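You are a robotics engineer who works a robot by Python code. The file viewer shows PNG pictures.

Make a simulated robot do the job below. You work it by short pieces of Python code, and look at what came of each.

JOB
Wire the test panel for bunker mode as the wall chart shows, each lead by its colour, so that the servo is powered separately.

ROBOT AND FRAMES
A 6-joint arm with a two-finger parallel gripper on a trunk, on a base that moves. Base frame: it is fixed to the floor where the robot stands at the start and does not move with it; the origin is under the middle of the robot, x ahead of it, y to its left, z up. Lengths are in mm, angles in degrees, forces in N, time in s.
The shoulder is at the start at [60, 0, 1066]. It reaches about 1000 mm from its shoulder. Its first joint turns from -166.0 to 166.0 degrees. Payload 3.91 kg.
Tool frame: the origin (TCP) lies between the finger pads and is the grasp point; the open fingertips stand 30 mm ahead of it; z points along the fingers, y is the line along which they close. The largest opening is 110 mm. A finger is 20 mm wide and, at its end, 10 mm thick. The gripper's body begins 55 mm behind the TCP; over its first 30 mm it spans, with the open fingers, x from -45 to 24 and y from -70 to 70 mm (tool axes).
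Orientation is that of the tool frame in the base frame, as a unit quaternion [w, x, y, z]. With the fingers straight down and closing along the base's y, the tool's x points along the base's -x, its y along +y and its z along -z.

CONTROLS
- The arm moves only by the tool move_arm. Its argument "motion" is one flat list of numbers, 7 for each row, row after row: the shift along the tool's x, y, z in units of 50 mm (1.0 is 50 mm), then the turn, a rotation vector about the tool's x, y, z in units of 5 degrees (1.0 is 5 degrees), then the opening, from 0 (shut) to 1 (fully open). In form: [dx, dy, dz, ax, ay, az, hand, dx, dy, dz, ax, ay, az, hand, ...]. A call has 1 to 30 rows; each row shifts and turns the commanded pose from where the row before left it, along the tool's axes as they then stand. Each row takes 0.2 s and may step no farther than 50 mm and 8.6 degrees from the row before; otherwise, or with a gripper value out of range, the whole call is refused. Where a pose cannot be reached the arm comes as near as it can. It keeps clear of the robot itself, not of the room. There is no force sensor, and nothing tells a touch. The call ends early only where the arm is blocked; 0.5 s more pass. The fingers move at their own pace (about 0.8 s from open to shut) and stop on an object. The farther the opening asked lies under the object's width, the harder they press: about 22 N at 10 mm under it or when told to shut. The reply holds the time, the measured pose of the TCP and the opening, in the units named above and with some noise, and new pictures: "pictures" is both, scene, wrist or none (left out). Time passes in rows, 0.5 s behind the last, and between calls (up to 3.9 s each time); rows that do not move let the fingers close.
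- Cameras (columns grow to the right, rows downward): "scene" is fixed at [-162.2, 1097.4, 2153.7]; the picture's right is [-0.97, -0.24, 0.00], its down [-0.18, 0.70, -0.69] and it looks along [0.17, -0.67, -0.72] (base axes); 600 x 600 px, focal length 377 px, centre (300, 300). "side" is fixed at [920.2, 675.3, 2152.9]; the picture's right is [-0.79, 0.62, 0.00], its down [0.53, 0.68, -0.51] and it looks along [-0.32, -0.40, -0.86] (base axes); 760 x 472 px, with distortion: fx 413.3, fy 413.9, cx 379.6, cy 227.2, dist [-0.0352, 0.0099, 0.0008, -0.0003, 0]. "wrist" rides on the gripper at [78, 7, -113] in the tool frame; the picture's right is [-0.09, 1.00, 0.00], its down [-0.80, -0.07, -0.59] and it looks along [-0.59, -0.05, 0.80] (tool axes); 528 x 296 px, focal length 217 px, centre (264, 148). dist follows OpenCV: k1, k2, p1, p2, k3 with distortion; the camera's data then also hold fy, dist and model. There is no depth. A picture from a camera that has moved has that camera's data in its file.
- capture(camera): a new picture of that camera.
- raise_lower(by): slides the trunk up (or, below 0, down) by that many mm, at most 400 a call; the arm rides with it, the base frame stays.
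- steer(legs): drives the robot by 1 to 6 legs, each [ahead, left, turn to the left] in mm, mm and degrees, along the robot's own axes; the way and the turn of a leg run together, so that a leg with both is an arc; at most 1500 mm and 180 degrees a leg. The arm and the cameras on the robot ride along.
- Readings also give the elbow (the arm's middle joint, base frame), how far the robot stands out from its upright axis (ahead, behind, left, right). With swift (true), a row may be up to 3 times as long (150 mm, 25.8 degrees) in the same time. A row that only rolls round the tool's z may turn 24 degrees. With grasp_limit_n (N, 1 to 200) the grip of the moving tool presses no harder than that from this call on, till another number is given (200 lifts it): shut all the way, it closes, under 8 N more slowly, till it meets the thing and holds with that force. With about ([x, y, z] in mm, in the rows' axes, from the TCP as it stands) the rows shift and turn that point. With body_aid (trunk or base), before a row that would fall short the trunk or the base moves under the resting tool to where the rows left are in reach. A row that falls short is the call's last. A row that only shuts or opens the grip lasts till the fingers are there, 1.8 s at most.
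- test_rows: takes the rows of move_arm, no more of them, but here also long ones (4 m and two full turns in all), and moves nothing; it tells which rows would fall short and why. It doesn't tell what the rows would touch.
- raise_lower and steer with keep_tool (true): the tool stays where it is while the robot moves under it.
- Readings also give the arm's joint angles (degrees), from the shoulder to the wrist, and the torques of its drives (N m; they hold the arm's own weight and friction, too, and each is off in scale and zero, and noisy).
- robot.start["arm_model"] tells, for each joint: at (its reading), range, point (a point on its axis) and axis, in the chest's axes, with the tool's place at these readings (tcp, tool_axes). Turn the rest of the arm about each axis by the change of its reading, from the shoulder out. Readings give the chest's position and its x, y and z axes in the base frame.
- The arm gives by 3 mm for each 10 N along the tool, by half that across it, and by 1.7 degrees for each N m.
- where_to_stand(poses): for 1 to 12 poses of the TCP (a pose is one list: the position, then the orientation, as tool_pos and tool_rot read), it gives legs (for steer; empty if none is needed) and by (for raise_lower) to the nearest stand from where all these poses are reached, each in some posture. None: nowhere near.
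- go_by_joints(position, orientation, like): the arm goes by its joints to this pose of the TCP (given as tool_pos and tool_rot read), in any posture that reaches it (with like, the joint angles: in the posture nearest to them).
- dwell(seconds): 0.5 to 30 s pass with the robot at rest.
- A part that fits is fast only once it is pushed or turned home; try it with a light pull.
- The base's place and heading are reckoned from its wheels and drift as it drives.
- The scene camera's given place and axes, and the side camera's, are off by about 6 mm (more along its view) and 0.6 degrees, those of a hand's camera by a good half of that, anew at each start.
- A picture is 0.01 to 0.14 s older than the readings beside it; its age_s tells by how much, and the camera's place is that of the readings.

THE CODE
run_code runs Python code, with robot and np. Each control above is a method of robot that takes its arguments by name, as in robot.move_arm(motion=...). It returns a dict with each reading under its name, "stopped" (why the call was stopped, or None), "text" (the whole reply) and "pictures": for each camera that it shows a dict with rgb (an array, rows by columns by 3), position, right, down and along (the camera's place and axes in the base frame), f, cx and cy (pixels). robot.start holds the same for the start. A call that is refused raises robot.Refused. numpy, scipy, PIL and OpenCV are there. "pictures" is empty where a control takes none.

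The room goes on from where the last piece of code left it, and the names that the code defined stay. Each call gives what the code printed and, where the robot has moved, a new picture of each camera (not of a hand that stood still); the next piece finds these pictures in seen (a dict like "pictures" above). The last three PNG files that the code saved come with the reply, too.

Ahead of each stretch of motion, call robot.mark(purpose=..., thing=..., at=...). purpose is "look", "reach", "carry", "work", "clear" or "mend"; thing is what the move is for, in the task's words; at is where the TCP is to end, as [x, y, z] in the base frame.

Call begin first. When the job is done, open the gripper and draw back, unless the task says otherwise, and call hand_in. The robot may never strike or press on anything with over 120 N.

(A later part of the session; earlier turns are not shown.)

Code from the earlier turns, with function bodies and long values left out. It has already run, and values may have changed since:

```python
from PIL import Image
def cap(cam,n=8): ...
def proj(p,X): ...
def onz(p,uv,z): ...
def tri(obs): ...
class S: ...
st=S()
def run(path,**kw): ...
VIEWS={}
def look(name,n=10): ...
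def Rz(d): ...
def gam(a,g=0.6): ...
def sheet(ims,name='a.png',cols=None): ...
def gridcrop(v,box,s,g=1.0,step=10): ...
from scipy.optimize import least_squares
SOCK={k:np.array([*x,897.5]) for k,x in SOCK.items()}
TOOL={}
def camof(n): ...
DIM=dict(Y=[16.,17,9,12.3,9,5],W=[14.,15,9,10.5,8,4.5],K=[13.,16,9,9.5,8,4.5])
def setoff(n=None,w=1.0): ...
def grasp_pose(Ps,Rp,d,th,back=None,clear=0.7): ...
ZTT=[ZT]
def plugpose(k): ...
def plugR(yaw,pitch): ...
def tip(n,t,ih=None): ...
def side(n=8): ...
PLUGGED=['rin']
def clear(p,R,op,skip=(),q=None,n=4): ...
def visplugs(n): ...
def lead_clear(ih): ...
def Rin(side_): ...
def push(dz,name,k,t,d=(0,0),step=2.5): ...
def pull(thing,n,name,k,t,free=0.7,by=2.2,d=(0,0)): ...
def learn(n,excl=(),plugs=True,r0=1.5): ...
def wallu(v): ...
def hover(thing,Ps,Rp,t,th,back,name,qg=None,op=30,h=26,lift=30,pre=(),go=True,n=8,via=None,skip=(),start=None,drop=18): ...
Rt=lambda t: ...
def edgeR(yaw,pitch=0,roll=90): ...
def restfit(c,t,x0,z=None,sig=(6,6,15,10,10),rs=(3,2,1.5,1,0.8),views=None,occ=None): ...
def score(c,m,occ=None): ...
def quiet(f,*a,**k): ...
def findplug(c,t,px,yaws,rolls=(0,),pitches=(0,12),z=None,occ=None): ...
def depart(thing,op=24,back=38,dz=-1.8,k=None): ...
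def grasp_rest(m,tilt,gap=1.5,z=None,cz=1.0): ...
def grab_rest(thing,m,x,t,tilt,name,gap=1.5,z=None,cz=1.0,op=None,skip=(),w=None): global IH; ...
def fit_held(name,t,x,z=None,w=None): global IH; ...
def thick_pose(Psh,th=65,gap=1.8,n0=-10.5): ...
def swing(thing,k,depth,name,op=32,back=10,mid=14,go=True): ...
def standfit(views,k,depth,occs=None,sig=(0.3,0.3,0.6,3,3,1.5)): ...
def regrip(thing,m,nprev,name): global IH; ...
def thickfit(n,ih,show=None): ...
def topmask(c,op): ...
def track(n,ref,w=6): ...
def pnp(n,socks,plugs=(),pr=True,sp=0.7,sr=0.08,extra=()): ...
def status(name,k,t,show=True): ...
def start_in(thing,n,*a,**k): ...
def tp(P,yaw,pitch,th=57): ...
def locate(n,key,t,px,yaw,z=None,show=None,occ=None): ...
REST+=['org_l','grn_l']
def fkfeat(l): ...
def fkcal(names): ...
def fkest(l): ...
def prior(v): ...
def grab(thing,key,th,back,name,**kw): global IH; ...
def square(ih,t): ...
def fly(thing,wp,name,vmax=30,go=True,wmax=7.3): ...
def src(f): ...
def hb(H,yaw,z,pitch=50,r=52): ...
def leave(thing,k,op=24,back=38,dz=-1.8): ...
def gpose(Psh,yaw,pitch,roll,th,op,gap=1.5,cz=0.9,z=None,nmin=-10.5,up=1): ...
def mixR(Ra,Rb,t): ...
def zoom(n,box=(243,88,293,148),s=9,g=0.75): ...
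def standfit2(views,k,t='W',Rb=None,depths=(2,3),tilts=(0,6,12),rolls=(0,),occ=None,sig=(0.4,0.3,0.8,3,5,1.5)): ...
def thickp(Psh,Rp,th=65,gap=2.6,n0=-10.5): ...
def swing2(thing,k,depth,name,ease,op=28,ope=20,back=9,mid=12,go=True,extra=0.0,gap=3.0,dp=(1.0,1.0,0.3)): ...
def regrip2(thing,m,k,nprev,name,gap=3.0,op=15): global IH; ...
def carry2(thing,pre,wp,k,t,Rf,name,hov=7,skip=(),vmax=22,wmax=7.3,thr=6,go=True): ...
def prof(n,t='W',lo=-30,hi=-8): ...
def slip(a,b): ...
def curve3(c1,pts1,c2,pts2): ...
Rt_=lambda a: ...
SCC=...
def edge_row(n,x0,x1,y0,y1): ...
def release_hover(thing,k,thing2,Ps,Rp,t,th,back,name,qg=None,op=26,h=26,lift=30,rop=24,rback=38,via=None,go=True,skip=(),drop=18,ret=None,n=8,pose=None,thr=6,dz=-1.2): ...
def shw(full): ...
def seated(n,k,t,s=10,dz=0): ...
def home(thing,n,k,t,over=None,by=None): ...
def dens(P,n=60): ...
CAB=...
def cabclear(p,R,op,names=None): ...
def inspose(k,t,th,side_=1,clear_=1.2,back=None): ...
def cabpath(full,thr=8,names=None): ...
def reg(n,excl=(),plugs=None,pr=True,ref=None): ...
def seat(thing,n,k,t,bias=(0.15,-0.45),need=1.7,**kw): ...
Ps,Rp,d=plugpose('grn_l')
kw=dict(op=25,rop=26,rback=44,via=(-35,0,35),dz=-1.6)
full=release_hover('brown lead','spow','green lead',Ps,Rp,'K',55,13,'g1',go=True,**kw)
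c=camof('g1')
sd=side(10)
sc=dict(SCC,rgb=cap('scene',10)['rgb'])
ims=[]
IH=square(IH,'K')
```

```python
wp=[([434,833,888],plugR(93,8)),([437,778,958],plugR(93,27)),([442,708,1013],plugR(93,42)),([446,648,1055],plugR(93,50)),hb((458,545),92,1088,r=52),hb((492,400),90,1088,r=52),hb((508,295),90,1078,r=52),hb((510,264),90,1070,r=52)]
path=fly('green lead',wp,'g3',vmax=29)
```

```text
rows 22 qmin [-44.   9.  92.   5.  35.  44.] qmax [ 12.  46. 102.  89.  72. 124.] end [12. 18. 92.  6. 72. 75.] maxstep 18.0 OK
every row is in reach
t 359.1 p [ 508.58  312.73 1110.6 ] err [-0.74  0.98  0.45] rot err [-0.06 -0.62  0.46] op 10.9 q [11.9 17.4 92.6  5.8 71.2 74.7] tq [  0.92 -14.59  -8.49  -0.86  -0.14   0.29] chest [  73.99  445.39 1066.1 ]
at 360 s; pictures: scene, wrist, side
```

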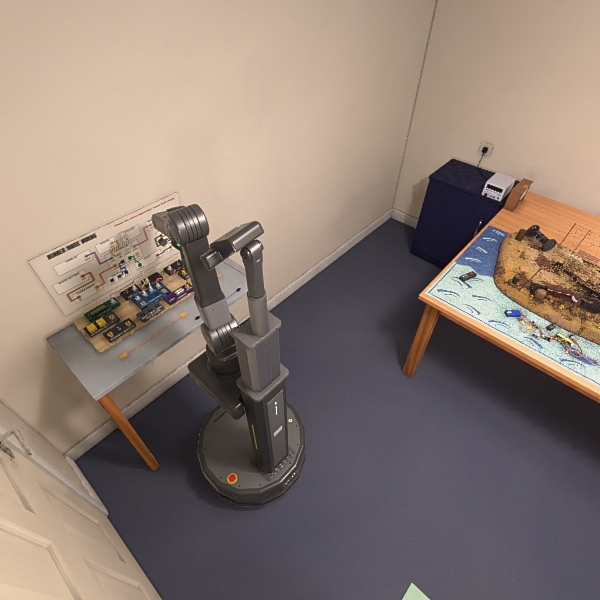

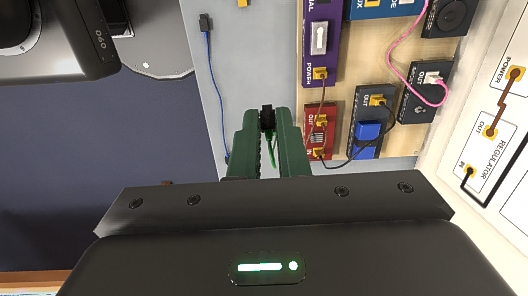

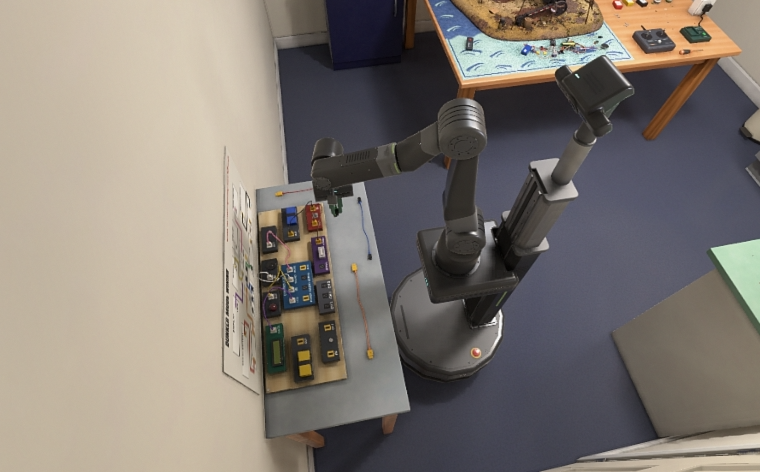

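```python
look('g3',8);reg('g3');c=camof('g3');sd=side(6);sc=dict(SCC,rgb=cap('scene',6)['rgb'])
H=np.array([[510,264,890.],[510,316,1070]]);print(proj(sd,H),proj(sc,H),proj(c,H))
sheet([gridcrop(sd,(290,185,370,265),10,0.8),gridcrop(sc,(165,245,245,325),10,0.8)],'b.png');gridcrop(VIEWS['g3'],(220,0,440,190),6,0.8).save('a.png')
```

```text
pnp g3 [0. 0. 0. 0. 0. 0.] [] [] tracked 0 med res None
[[339.41 228.52]
 [336.98 213.43]] [[204.5  290.72]
 [187.17 267.46]] [[268.8  101.67]
 [267.68 113.15]]
at 363 s; pictures: b.png, a.png
```

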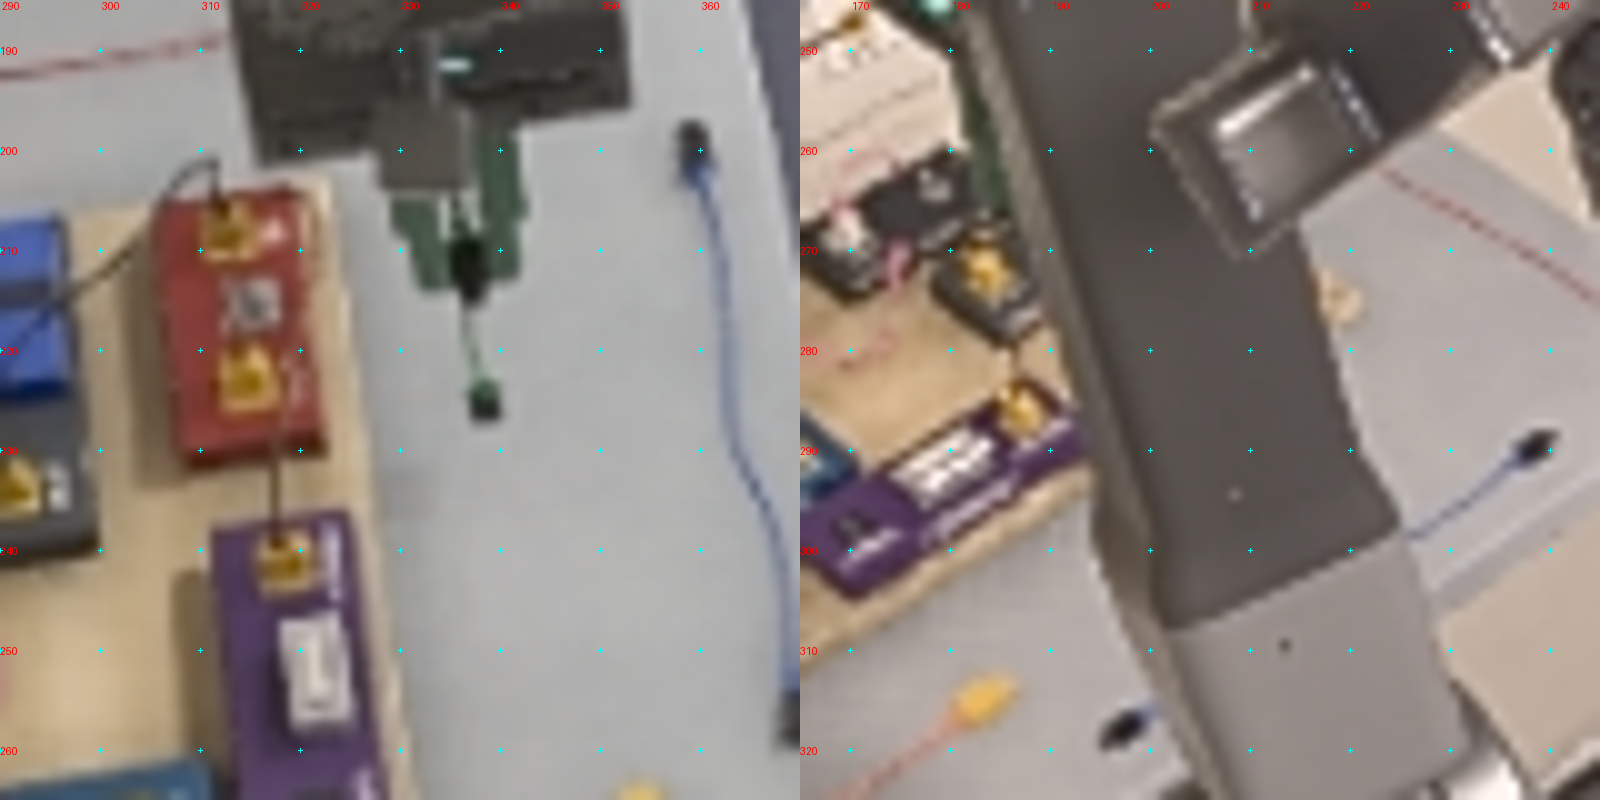

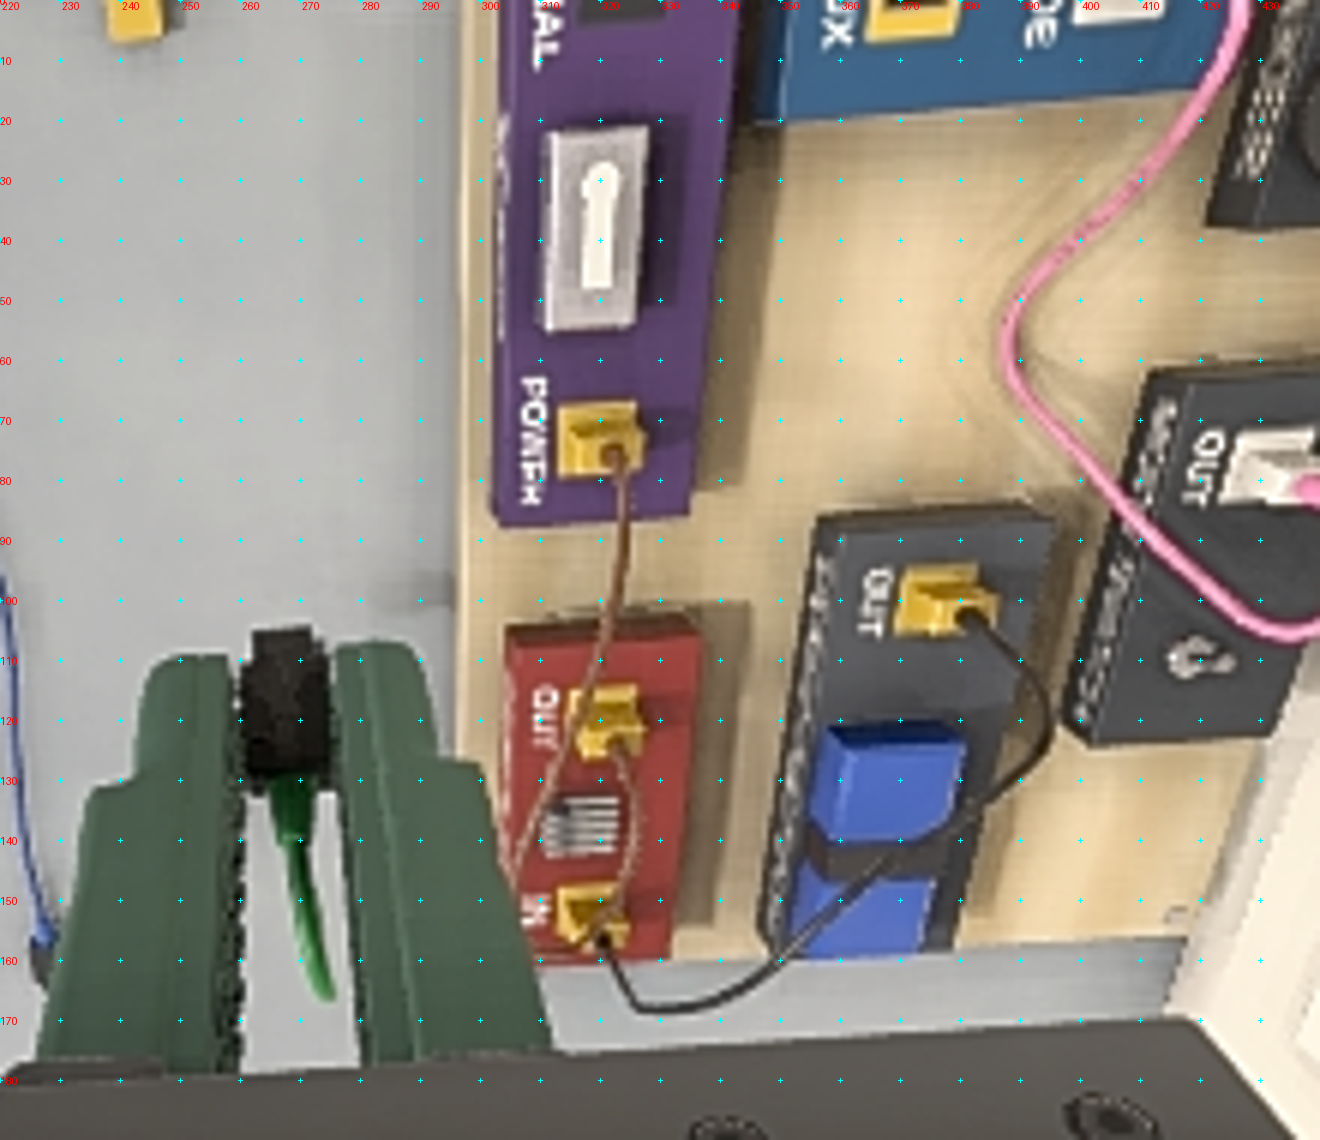

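```python
for y in(108,114,120):print(tri([(c,(268,y)),(sd,(338.4,225.3))]))
print(np.array([x[0] for x in curve3(c,[(322,76),(324,85),(323.5,97),(319,114),(313,128),(306,143)],sd,[(318,241),(317.5,235),(317.5,229),(318.5,222),(320,215),(321.3,209),(320.5,205)])]))
print(np.array([x[0] for x in curve3(c,[(323,123),(325.5,133),(325.5,142),(323,151),(319,154)],sd,[(314.5,222),(314,216),(314.5,210),(316.5,205.5),(319,203.5),(320.5,205)])]))
```

```text
(array([509.92, 259.04, 905.03]), [1.746055984359778, 1.7460559843598755])
(array([509.18, 229.82, 857.21]), [2.493536021359977, 2.4935360213599855])
(array([508.16, 189.55, 791.39]), [3.5342208437441034, 3.5342208437439084])
[[589. 303. 911.]
 [586. 298. 938.]
 [583. 286. 952.]
 [576. 267. 962.]
 [571. 242. 952.]
 [565. 206. 932.]]
[[ 592.  235.  924.]
 [ 589.  233.  953.]
 [ 584.  229.  971.]
 [ 578.  225.  988.]
 [ 558.  260. 1049.]]
at 363 s; pictures: none, as the robot has not moved
```

```python
CAB['brown']=dens([(589,304,918),(586,298,945),(580,280,975),(568,250,995),(560,220,995),(572,210,985),(588,225,960),(594,228,918)])
st.dp=np.array([1.3,2.3,0.2]);st.dr=np.radians([-0.05,-0.4,0.25])
wp=[([510,321,1040],plugR(90,51)),([510,348,1012],plugR(90,56)),([513,388,975],plugR(90,69)),([550,412,942],plugR(89.5,86))]
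path=carry2('green lead',[],wp,'sig','K',Rin(1),'g4',hov=8,vmax=22,go=True)
```

```text
rows 14 qmin [-20.  19.  94. -41.  51.  76.] qmax [ 12.  45. 109.   5.  69. 138.] end [-18.  45. 101. -41.  55. 138.] maxstep 10.0 OK
every row is in reach
t 366.8 p [588.55 420.92 937.8 ] err [ 0.33  1.05 -0.2 ] rot err [ 0.06 -0.57  0.35] op 10.9 q [-18.4  44.3 101.4 -41.6  54.5 139.1] tq [  1.54 -21.38  -4.75  -0.91   0.33   0.24] chest [  73.13  445.73 1066.3 ]  
pnp g4 [ 0.56  0.26  0.   -0.01  0.07  0.  ] ['radio', 'cservo', 'aux', 'ch3', 'sig'] ['org_r', 'blu_l'] tracked 0 med res 0.17
tip [-0.51 -0.72  7.3 ]
g4 cam [-0.01 -0.69  0.1  -0.   -0.13  0.04] read [-0.4  -0.49  0.28  0.06 -0.08  0.1 ] 
    fk [-1.   -1.04  1.76 -0.02 -0.1  -0.03] cmd [-0.73 -1.54  0.48 -0.    0.48 -0.26]
at 368 s; pictures: scene, wrist, side, a.png
```

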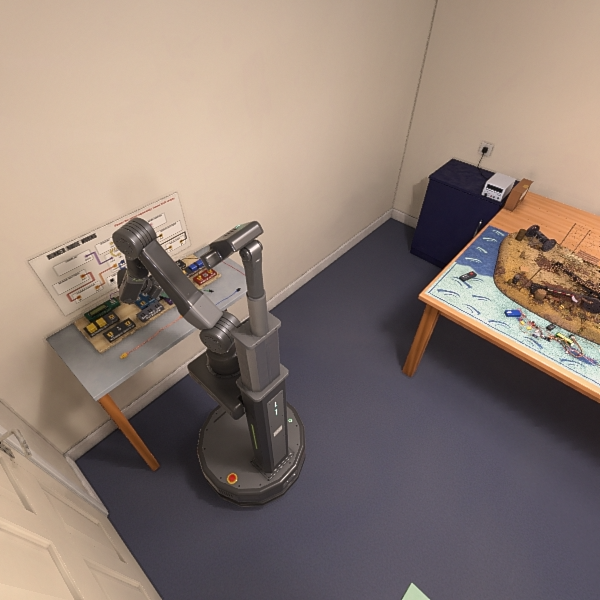

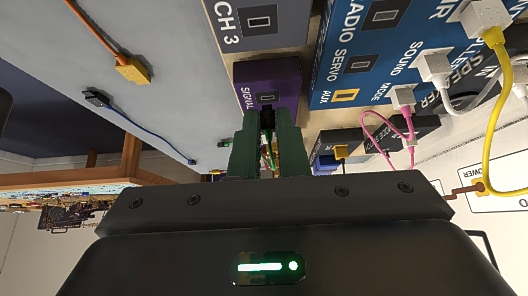

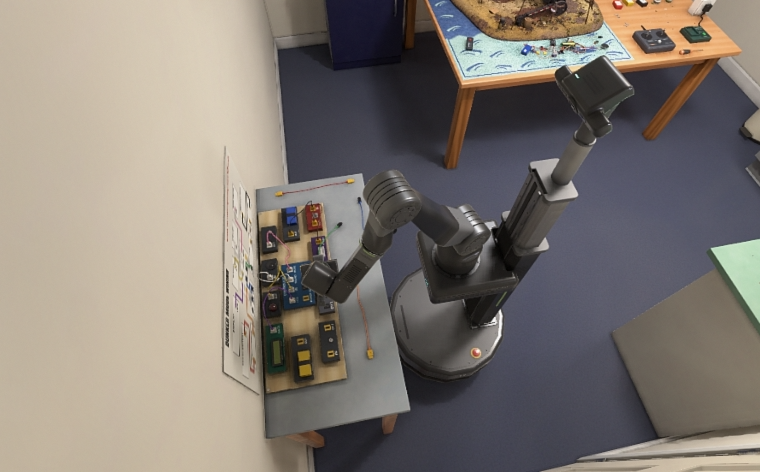

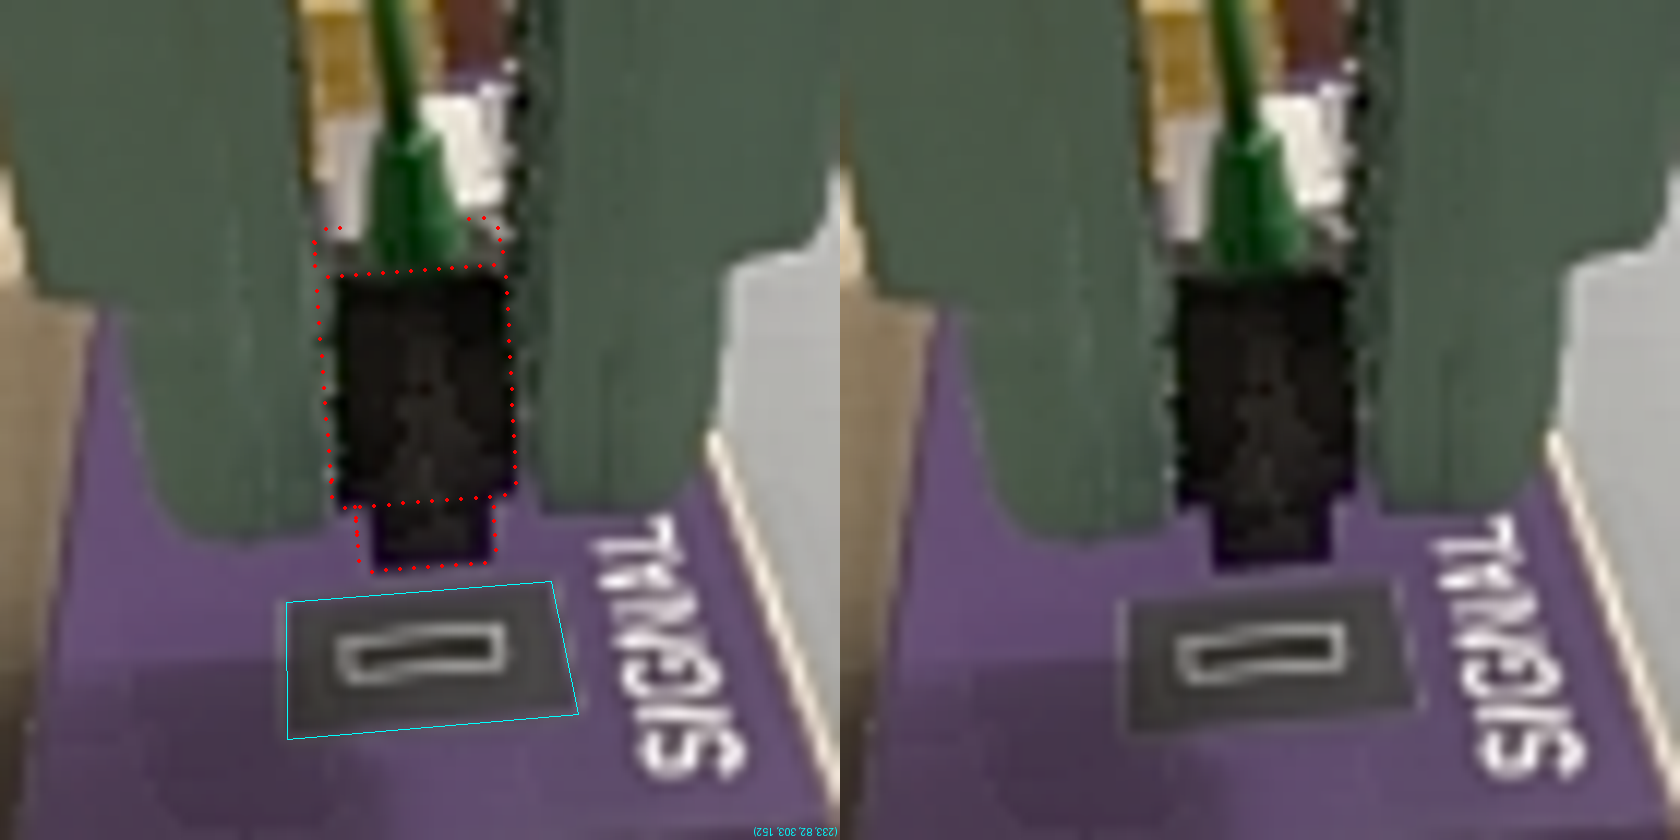

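```python
IH[0][1]-=0.35;print(IH[0],tip('g4','K')-SOCK['sig'])
print(seat('green lead','g4','sig','K',bias=(0.1,-0.4)))
```

```text
[ 0.11 -0.18 39.92] [-0.86 -0.72  7.29]
t 368.8 p [589.78 421.8  930.7 ] err [0.6  1.6  3.79] rot err [-0.22 -0.6   0.16] op 10.9 q [-18.4  45.5 101.1 -42.3  54.  140.1] tq [  0.32 -16.85  -3.82  -0.09  -0.58   0.22] chest [  72.5   445.85 1066.5 ]  
pnp g4a [-0.07  0.55 -0.58 -0.04  0.11  0.05] ['radio', 'cservo', 'aux', 'ch3'] ['org_r', 'blu_l'] tracked 33 med res 0.12
tip [ 0.74  0.   -0.53] lag [1.37 2.16 2.66]
plug in hand (0.0, np.float64(0.82), np.float64(0.82))
NOT IN
False
at 369 s; pictures: scene, wrist, side, a.png
```

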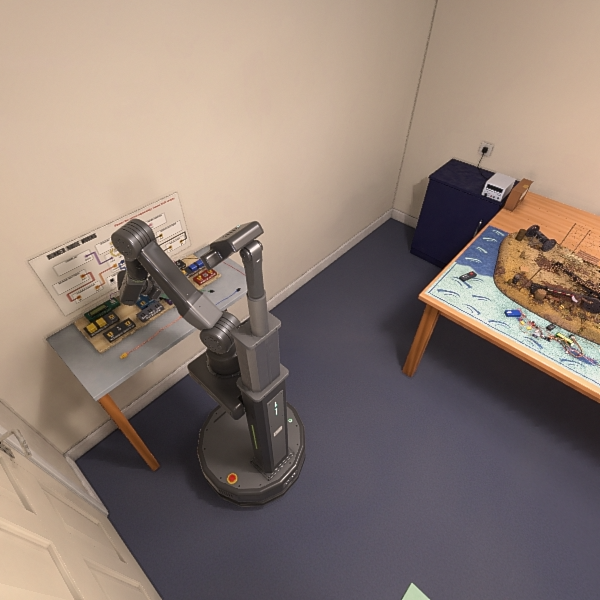

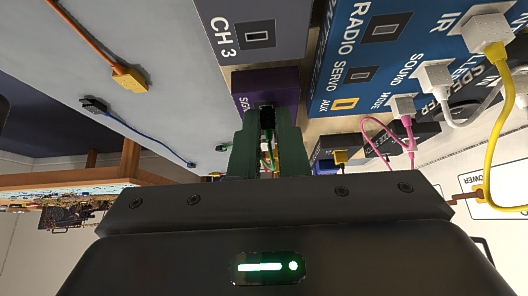

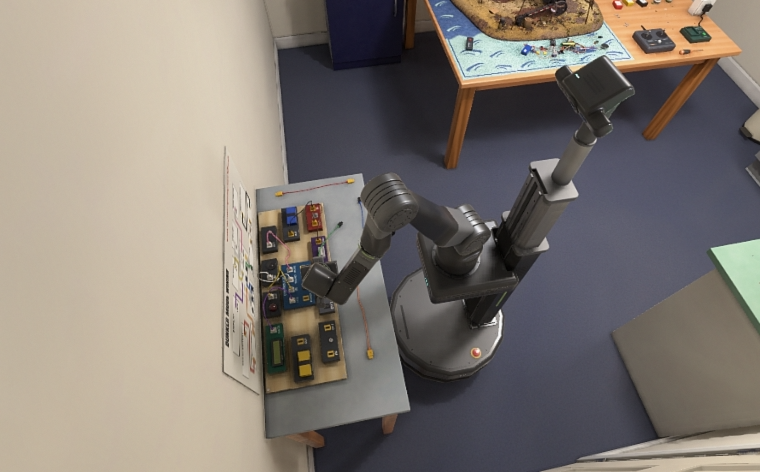

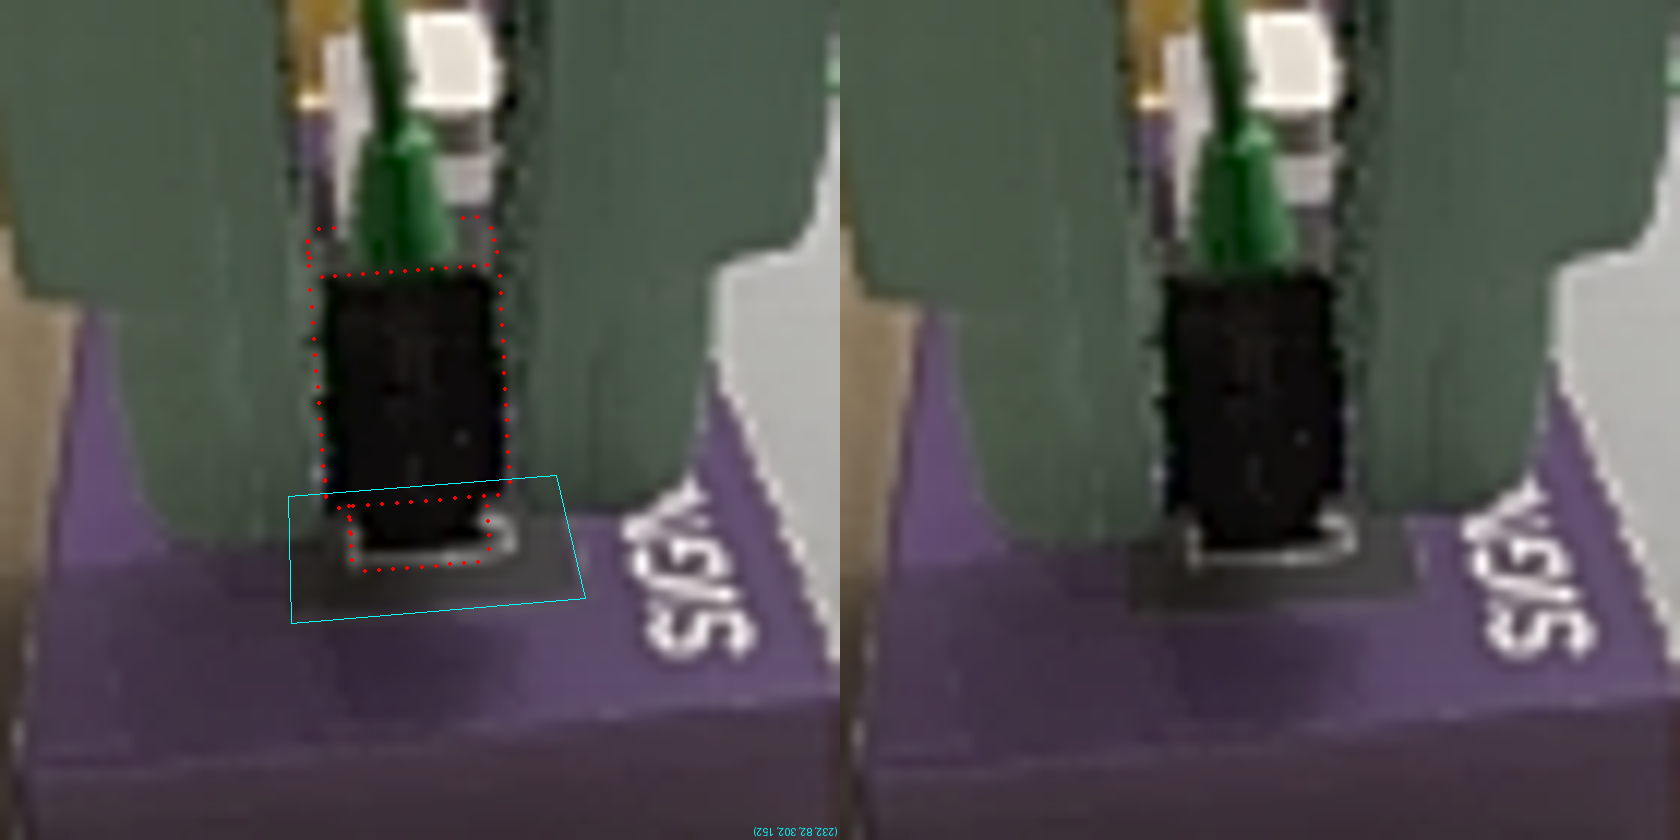

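```python
p0=st.p.copy();run([(p0+[-0.8,-0.5,0],st.R,0),(p0+[-0.9,-0.6,-1.5],st.R,0)]);e=status('g4a2','sig','K');print(slip('g4','g4a2'))
```

```text
t 369.6 p [588.89 421.33 930.  ] err [0.62 1.74 4.59] rot err [-0.11 -0.63  0.27] op 10.9 q [-18.4  45.6 101.4 -42.5  53.6 140.3] tq [  1.73 -18.28  -2.86  -0.27  -0.03   0.22] chest [  72.77  445.99 1066.3 ]  
pnp g4a2 [ 0.33  0.79 -0.57  0.01  0.05  0.01] ['radio', 'cservo', 'aux', 'ch3'] ['org_r', 'blu_l'] tracked 33 med res 0.12
tip [ 0.26 -0.03 -2.19] lag [1.7  2.62 2.56]
(0.0, np.float64(0.86), np.float64(0.86))
at 370 s; pictures: scene, wrist, side, a.png
```

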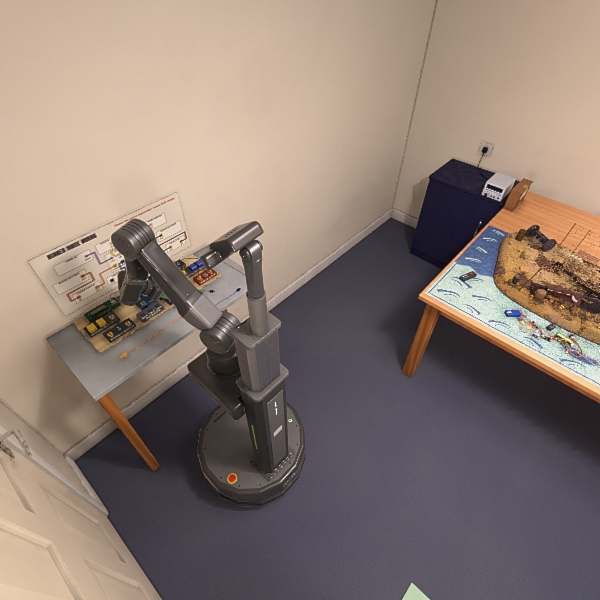

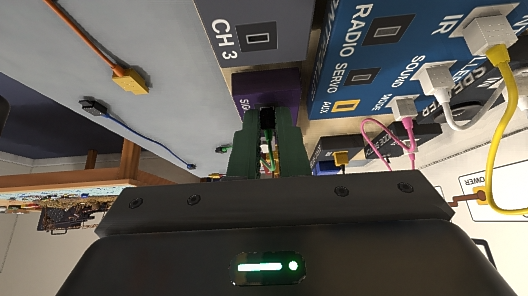

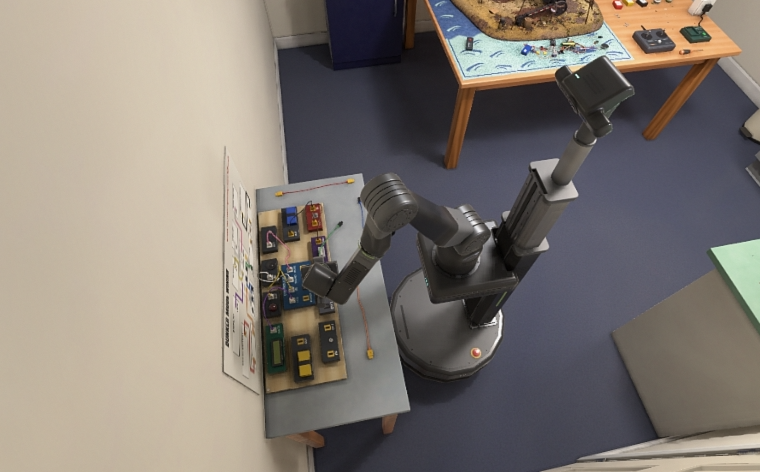

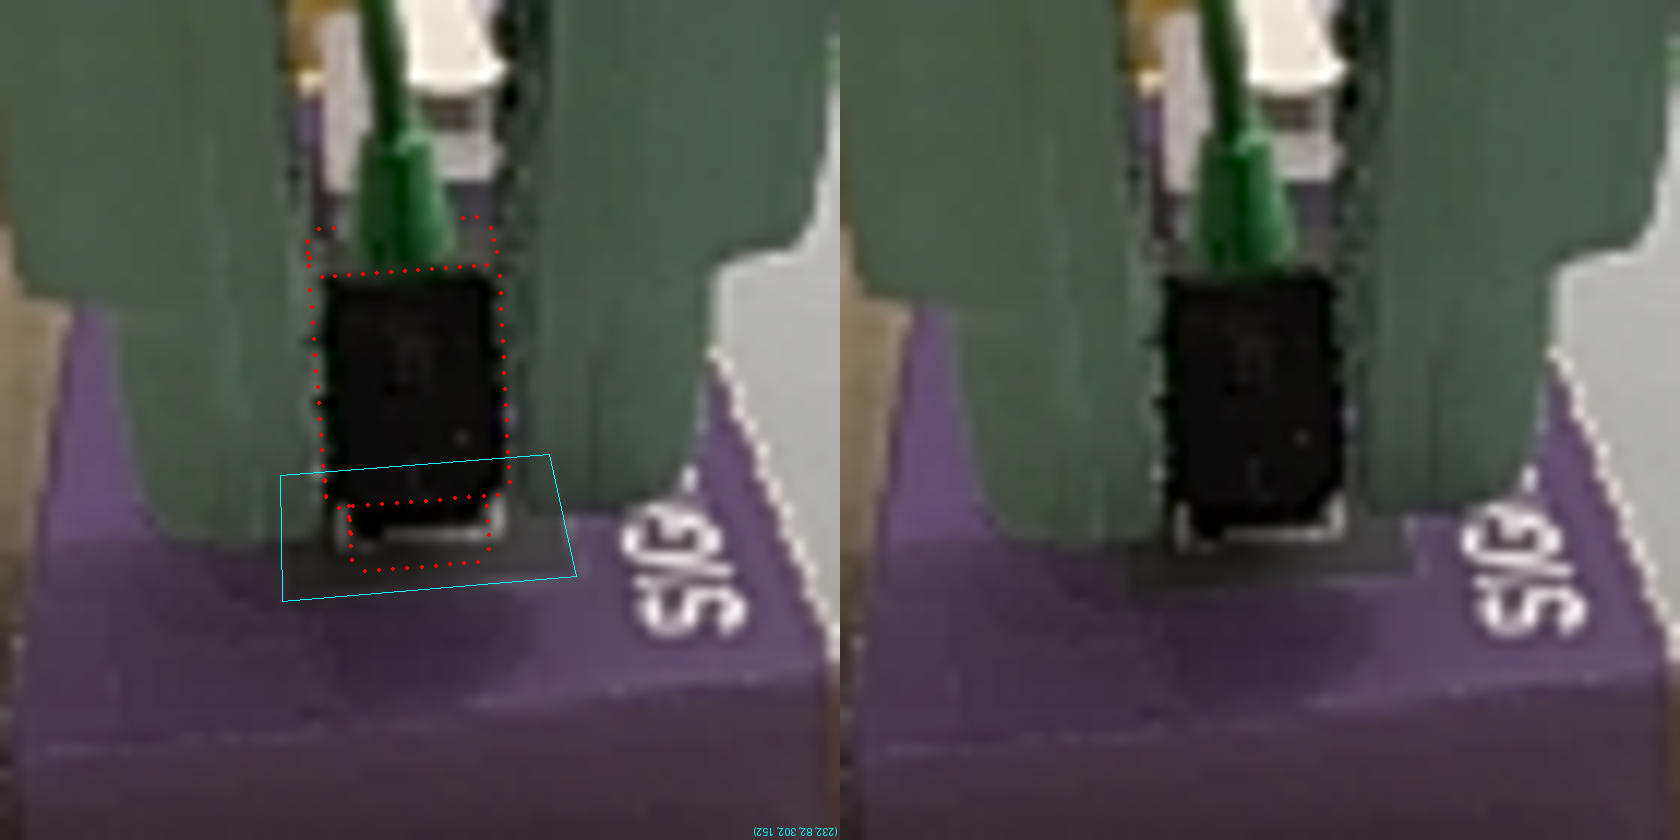

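```python
def home(thing,n,k,t,over=None,by=None,a='a',lat=0.5):
    L=DIM[t][4];e=tip(n+a,t)-SOCK[k];p,R=TOOL[n+a];lag=(p-st.p)[2]-st.free;over=over or (7.0 if t=='Y' else 6.0)
    zt=st.R[:2,2]/np.linalg.norm(st.R[:2,2]);d=lat*zt;st.d=d
    e=push(L+e[2]+over-lag,n+'b',k,t,d=d);s_=slip(n+a,n+'b');print('plug in hand',s_)
    if e[2]>-L+0.35 or abs(s_[0])>0.8:print('NOT HOME');return False
    e2=pull(thing,n+'b',n+'c',k,t,free=st.free,by=by or (1.8 if t=='Y' else 1.4),d=-np.array(d))
    if e2[2]<-L+0.45 and e2[2]<e[2]+0.5:PLUGGED.append(k);print('HOME');st.ref=None;return True
    print('LOOSE?');return False
print(home('green lead','g4','sig','K',a='a2',lat=0.1,over=6.3))
```

```text
t 370.6 p [589.33 421.79 924.5 ] err [1.06 2.29 6.16] rot err [-0.7  -0.69  0.25] op 11.0 q [-18.5  46.3 101.5 -43.3  53.4 141.4] tq [  0.58 -13.75  -1.57   0.84  -1.03   0.28] chest [  72.55  447.46 1066.2 ]  
pnp g4b [-0.18  0.69 -0.29 -0.01  0.08  0.06] ['radio', 'cservo', 'aux', 'ch3'] ['org_r', 'blu_l'] tracked 33 med res 0.11
tip [ 0.06 -0.16 -6.42] lag [1.43 2.94 5.19]
plug in hand (-0.4, np.float64(0.85), np.float64(0.6))
t 371.2 p [588.69 420.66 925.1 ] err [ 0.41  1.06 -0.31] rot err [ 0.13 -0.52  0.17] op 10.9 q [-18.2  45.8 101.5 -42.4  53.1 140.3] tq [  1.85 -22.86  -3.93  -1.     1.16   0.17] chest [  74.76  446.71 1065.2 ]  
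pnp g4c [ 0.75  0.87 -0.71 -0.05  0.07  0.03] ['radio', 'cservo', 'aux', 'ch3'] ['org_r', 'blu_l'] tracked 33 med res 0.14
tip [ 0.02 -0.08 -6.38] lag [ 1.58  2.39 -1.52]
panel (array([-0.12, -1.25]), 0.98) plug (array([0.  , 0.12]), 0.97)
HOME
True
at 371 s; pictures: scene, wrist, side, a.png
```

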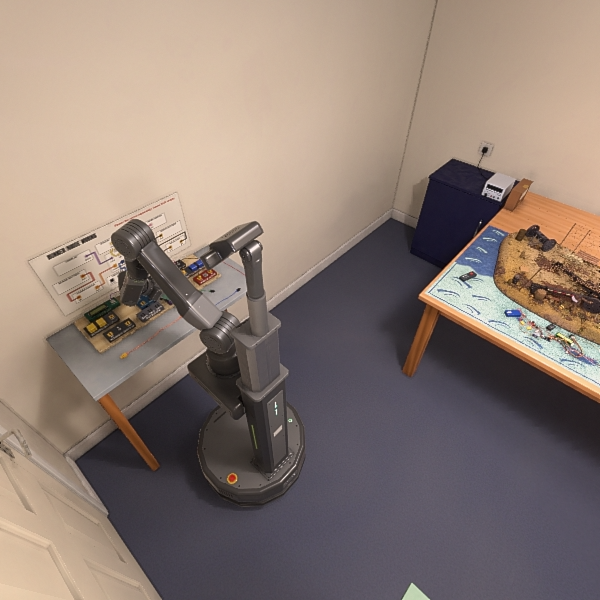

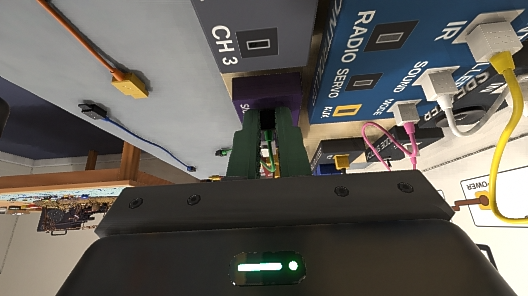

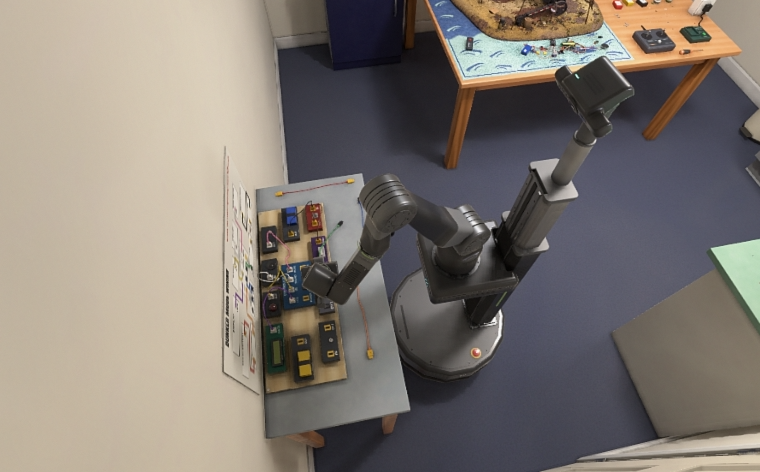

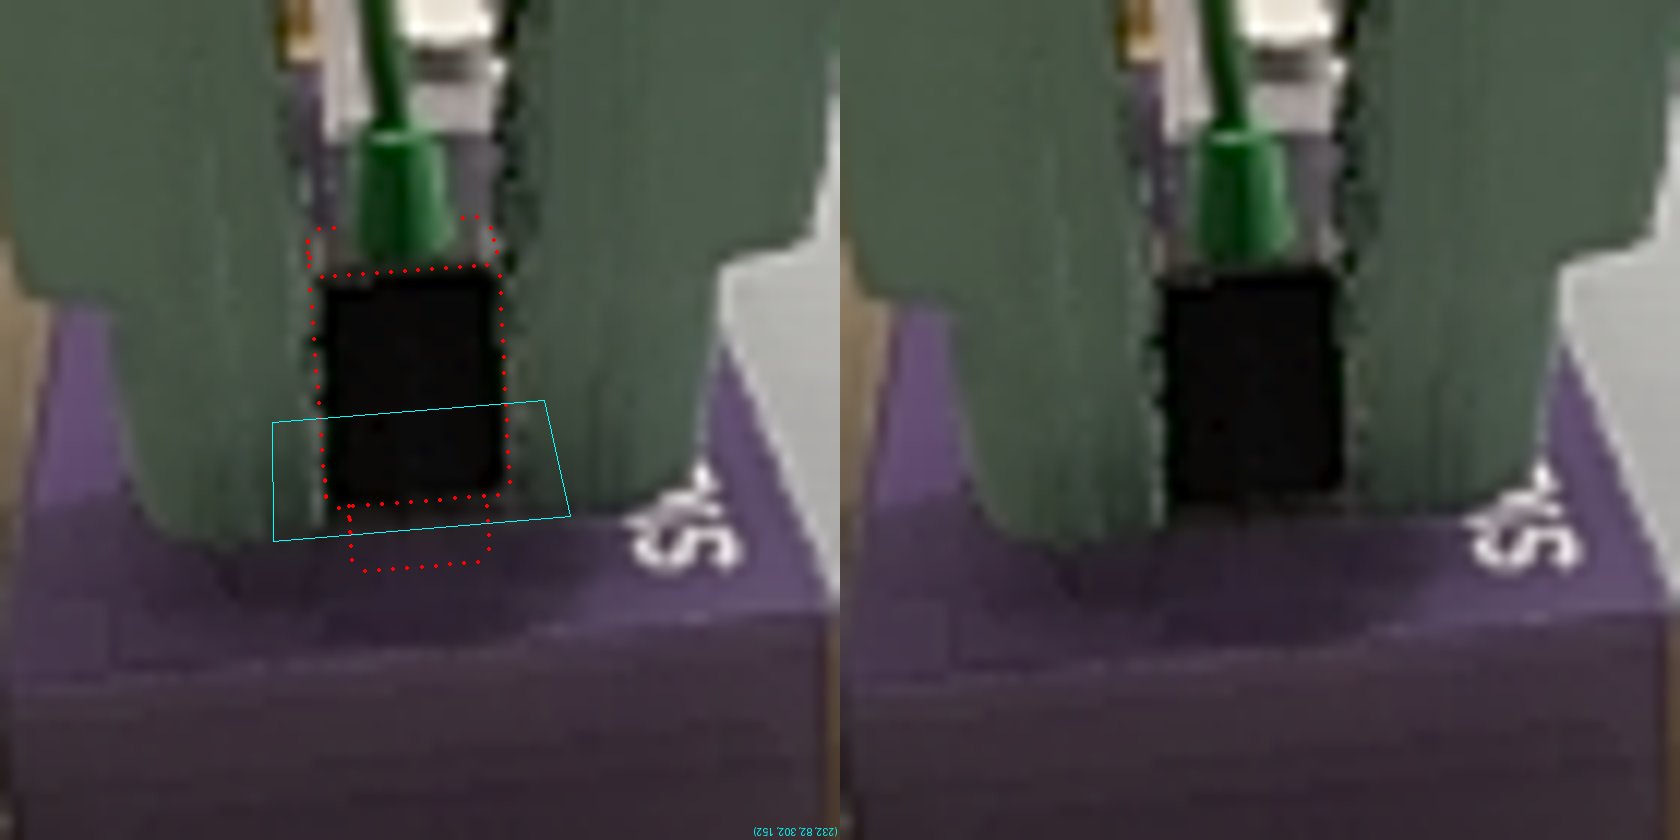

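```python
sd=side(10);c=camof('g4c')
sheet([gridcrop(sd,(305,210,355,260),16,0.8),gridcrop(VIEWS['g4c'],(200,130,290,180),11,0.7)],'b.png')
print(onz(sd,(341,222.5),864),onz(sd,(338.5,226),864))
```

```text
[500.64 224.21 864.  ] [511.72 237.24 864.  ]
at 371 s; pictures: b.png
```

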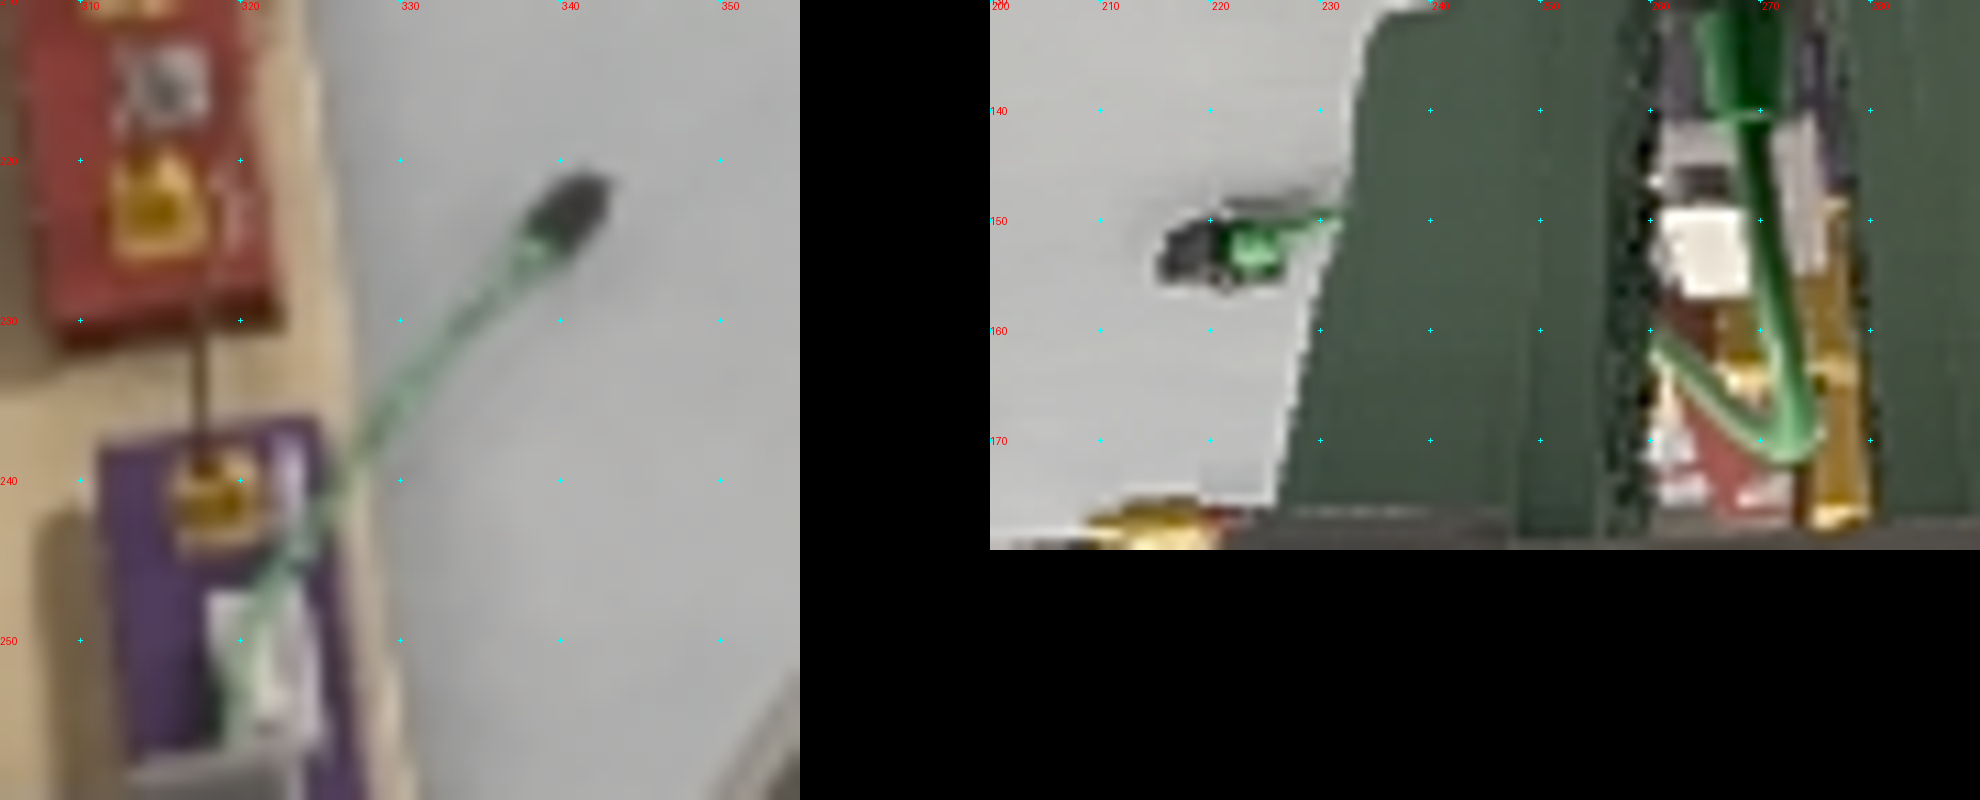

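```python
from scipy.interpolate import BSpline
def fitloop(ka,kb,obs,L,init=None,n=7,A=None,Bp=None,zb=916):
    A=np.r_[SOCK[ka][:2],zb] if A is None else A;Bp=np.r_[SOCK[kb][:2],zb] if Bp is None else Bp
    m=n+4;kn=np.r_[[0]*3,np.linspace(0,1,m-2),[1]*3];M=BSpline.design_matrix(np.linspace(0,1,120),kn,3).toarray()
    t=np.linspace(0,1,n+2)[1:-1];X0=A+(Bp-A)*t[:,None]+np.sin(np.pi*t)[:,None]*np.array(init or [0,0,90])
    def cv(x):return M@np.vstack([A,A+[0,0,8],x.reshape(-1,3),Bp+[0,0,8],Bp])
    def res(x):
        X=cv(x);ds=np.linalg.norm(np.diff(X,axis=0),axis=1);r=[[(ds.sum()-L)/2],(ds-ds.mean())*1.0,np.diff(X,2,axis=0).ravel()*4]
        for c_,pts,w in obs:
            uv=proj(c_,X);r.append(w*np.linalg.norm(uv[None]-np.array(pts,float)[:,None],axis=2).min(1))
        return np.concatenate(r)
    o=least_squares(res,X0.ravel(),loss='soft_l1',f_scale=2);print('cost',round(o.cost,1));return cv(o.x)
rot=lambda pts:[(528-x/3,296-y/3) for x,y in pts]
reg('g1r');
obs=[(camof('g3'),[(324,85),(323.5,97),(319,114),(313,128),(306,143),(325.5,133),(325.5,142),(323,151),(319,154)],0.7),
     (sd,[(317.5,235),(317.5,229),(318.5,222),(320,215),(321.3,209),(320.5,205),(319,203.5)],1.2),
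     (camof('g1r'),rot([(781,500),(785,440),(797,395),(820,355),(752,420),(775,382),(805,357)]),0.7)]
X=fitloop('spow','rout',obs,224,init=[-30,-20,80]);print(X[::8].round());CAB['brown']=X
Ps=np.array([503.5,227,ZTT[0]+3.85])
for yaw in(-130,-120,-110,-100):
    for th in(55,48,42):
        pg,Rg=grasp_pose(Ps,Rz(yaw),DIM['K'],th,clear=1.2);print(yaw,th,clear(pg,Rg,25,n=3)[1:],cabclear(pg,Rg,25,['brown']))
```

```text
pnp g1r [0. 0. 0. 0. 0. 0.] [] [] tracked 0 med res None
cost 14.5
[[589. 304. 916.]
 [588. 300. 930.]
 [585. 291. 943.]
 [581. 280. 954.]
 [575. 269. 963.]
 [569. 257. 970.]
 [562. 243. 975.]
 [558. 229. 976.]
 [558. 214. 975.]
 [562. 201. 970.]
 [570. 192. 961.]
 [579. 192. 951.]
 [588. 199. 943.]
 [594. 211. 936.]
 [595. 223. 926.]]
-130 55 [(-4.0, 'motor', 'Pspow'), (-3.4, 'motor', 'srvb')] [(np.float64(-13.4), 'body', 'brown', [583.0, 287.0, 948.0])]
-130 48 [(-0.9, 'motor', 'Bspow'), (1.2, 'motor', 'srv')] [(np.float64(-14.2), 'body', 'brown', [579.0, 277.0, 956.0])]
-130 42 [(1.3, 'fing', 'table'), (1.6, 'motor', 'Pspow')] [(np.float64(-14.8), 'body', 'brown', [575.0, 269.0, 963.0])]
-120 55 [(-2.7, 'motor', 'srvb'), (-1.1, 'motor', 'horn')] [(np.float64(-17.0), 'body', 'brown', [585.0, 291.0, 943.0])]
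-120 48 [(1.3, 'fing', 'table'), (5.7, 'motor', 'srvb')] [(np.float64(-17.4), 'body', 'brown', [582.0, 283.0, 951.0])]
-120 42 [(9.0, 'motor', 'Pspow'), (10.1, 'motor', 'srv')] [(np.float64(-17.8), 'body', 'brown', [578.0, 275.0, 958.0])]
-110 55 [(1.3, 'fing', 'table'), (2.8, 'body', 'Pspow')] [(np.float64(-5.1), 'body', 'brown', [589.0, 303.0, 921.0])]
-110 48 [(5.4, 'body', 'Bspow'), (10.0, 'motor', 'srv')] [(np.float64(-4.9), 'body', 'brown', [587.0, 299.0, 932.0])]
-110 42 [(14.6, 'body', 'Bspow'), (14.7, 'motor', 'srv')] [(np.float64(-5.6), 'body', 'brown', [576.0, 270.0, 962.0])]
-100 55 [(3.1, 'body', 'Pspow'), (7.7, 'body', 'Bspow')] [(np.float64(9.0), 'body', 'brown', [583.0, 286.0, 949.0])]
-100 48 [(6.7, 'body', 'Pspow'), (8.4, 'body', 'Bspow')] [(np.float64(7.3), 'body', 'brown', [579.0, 277.0, 956.0])]
-100 42 [(11.3, 'body', 'Bspow'), (13.8, 'body', 'Pspow')] [(np.float64(5.2), 'body', 'brown', [576.0, 270.0, 962.0])]
at 371 s; pictures: none, as the robot has not moved
```

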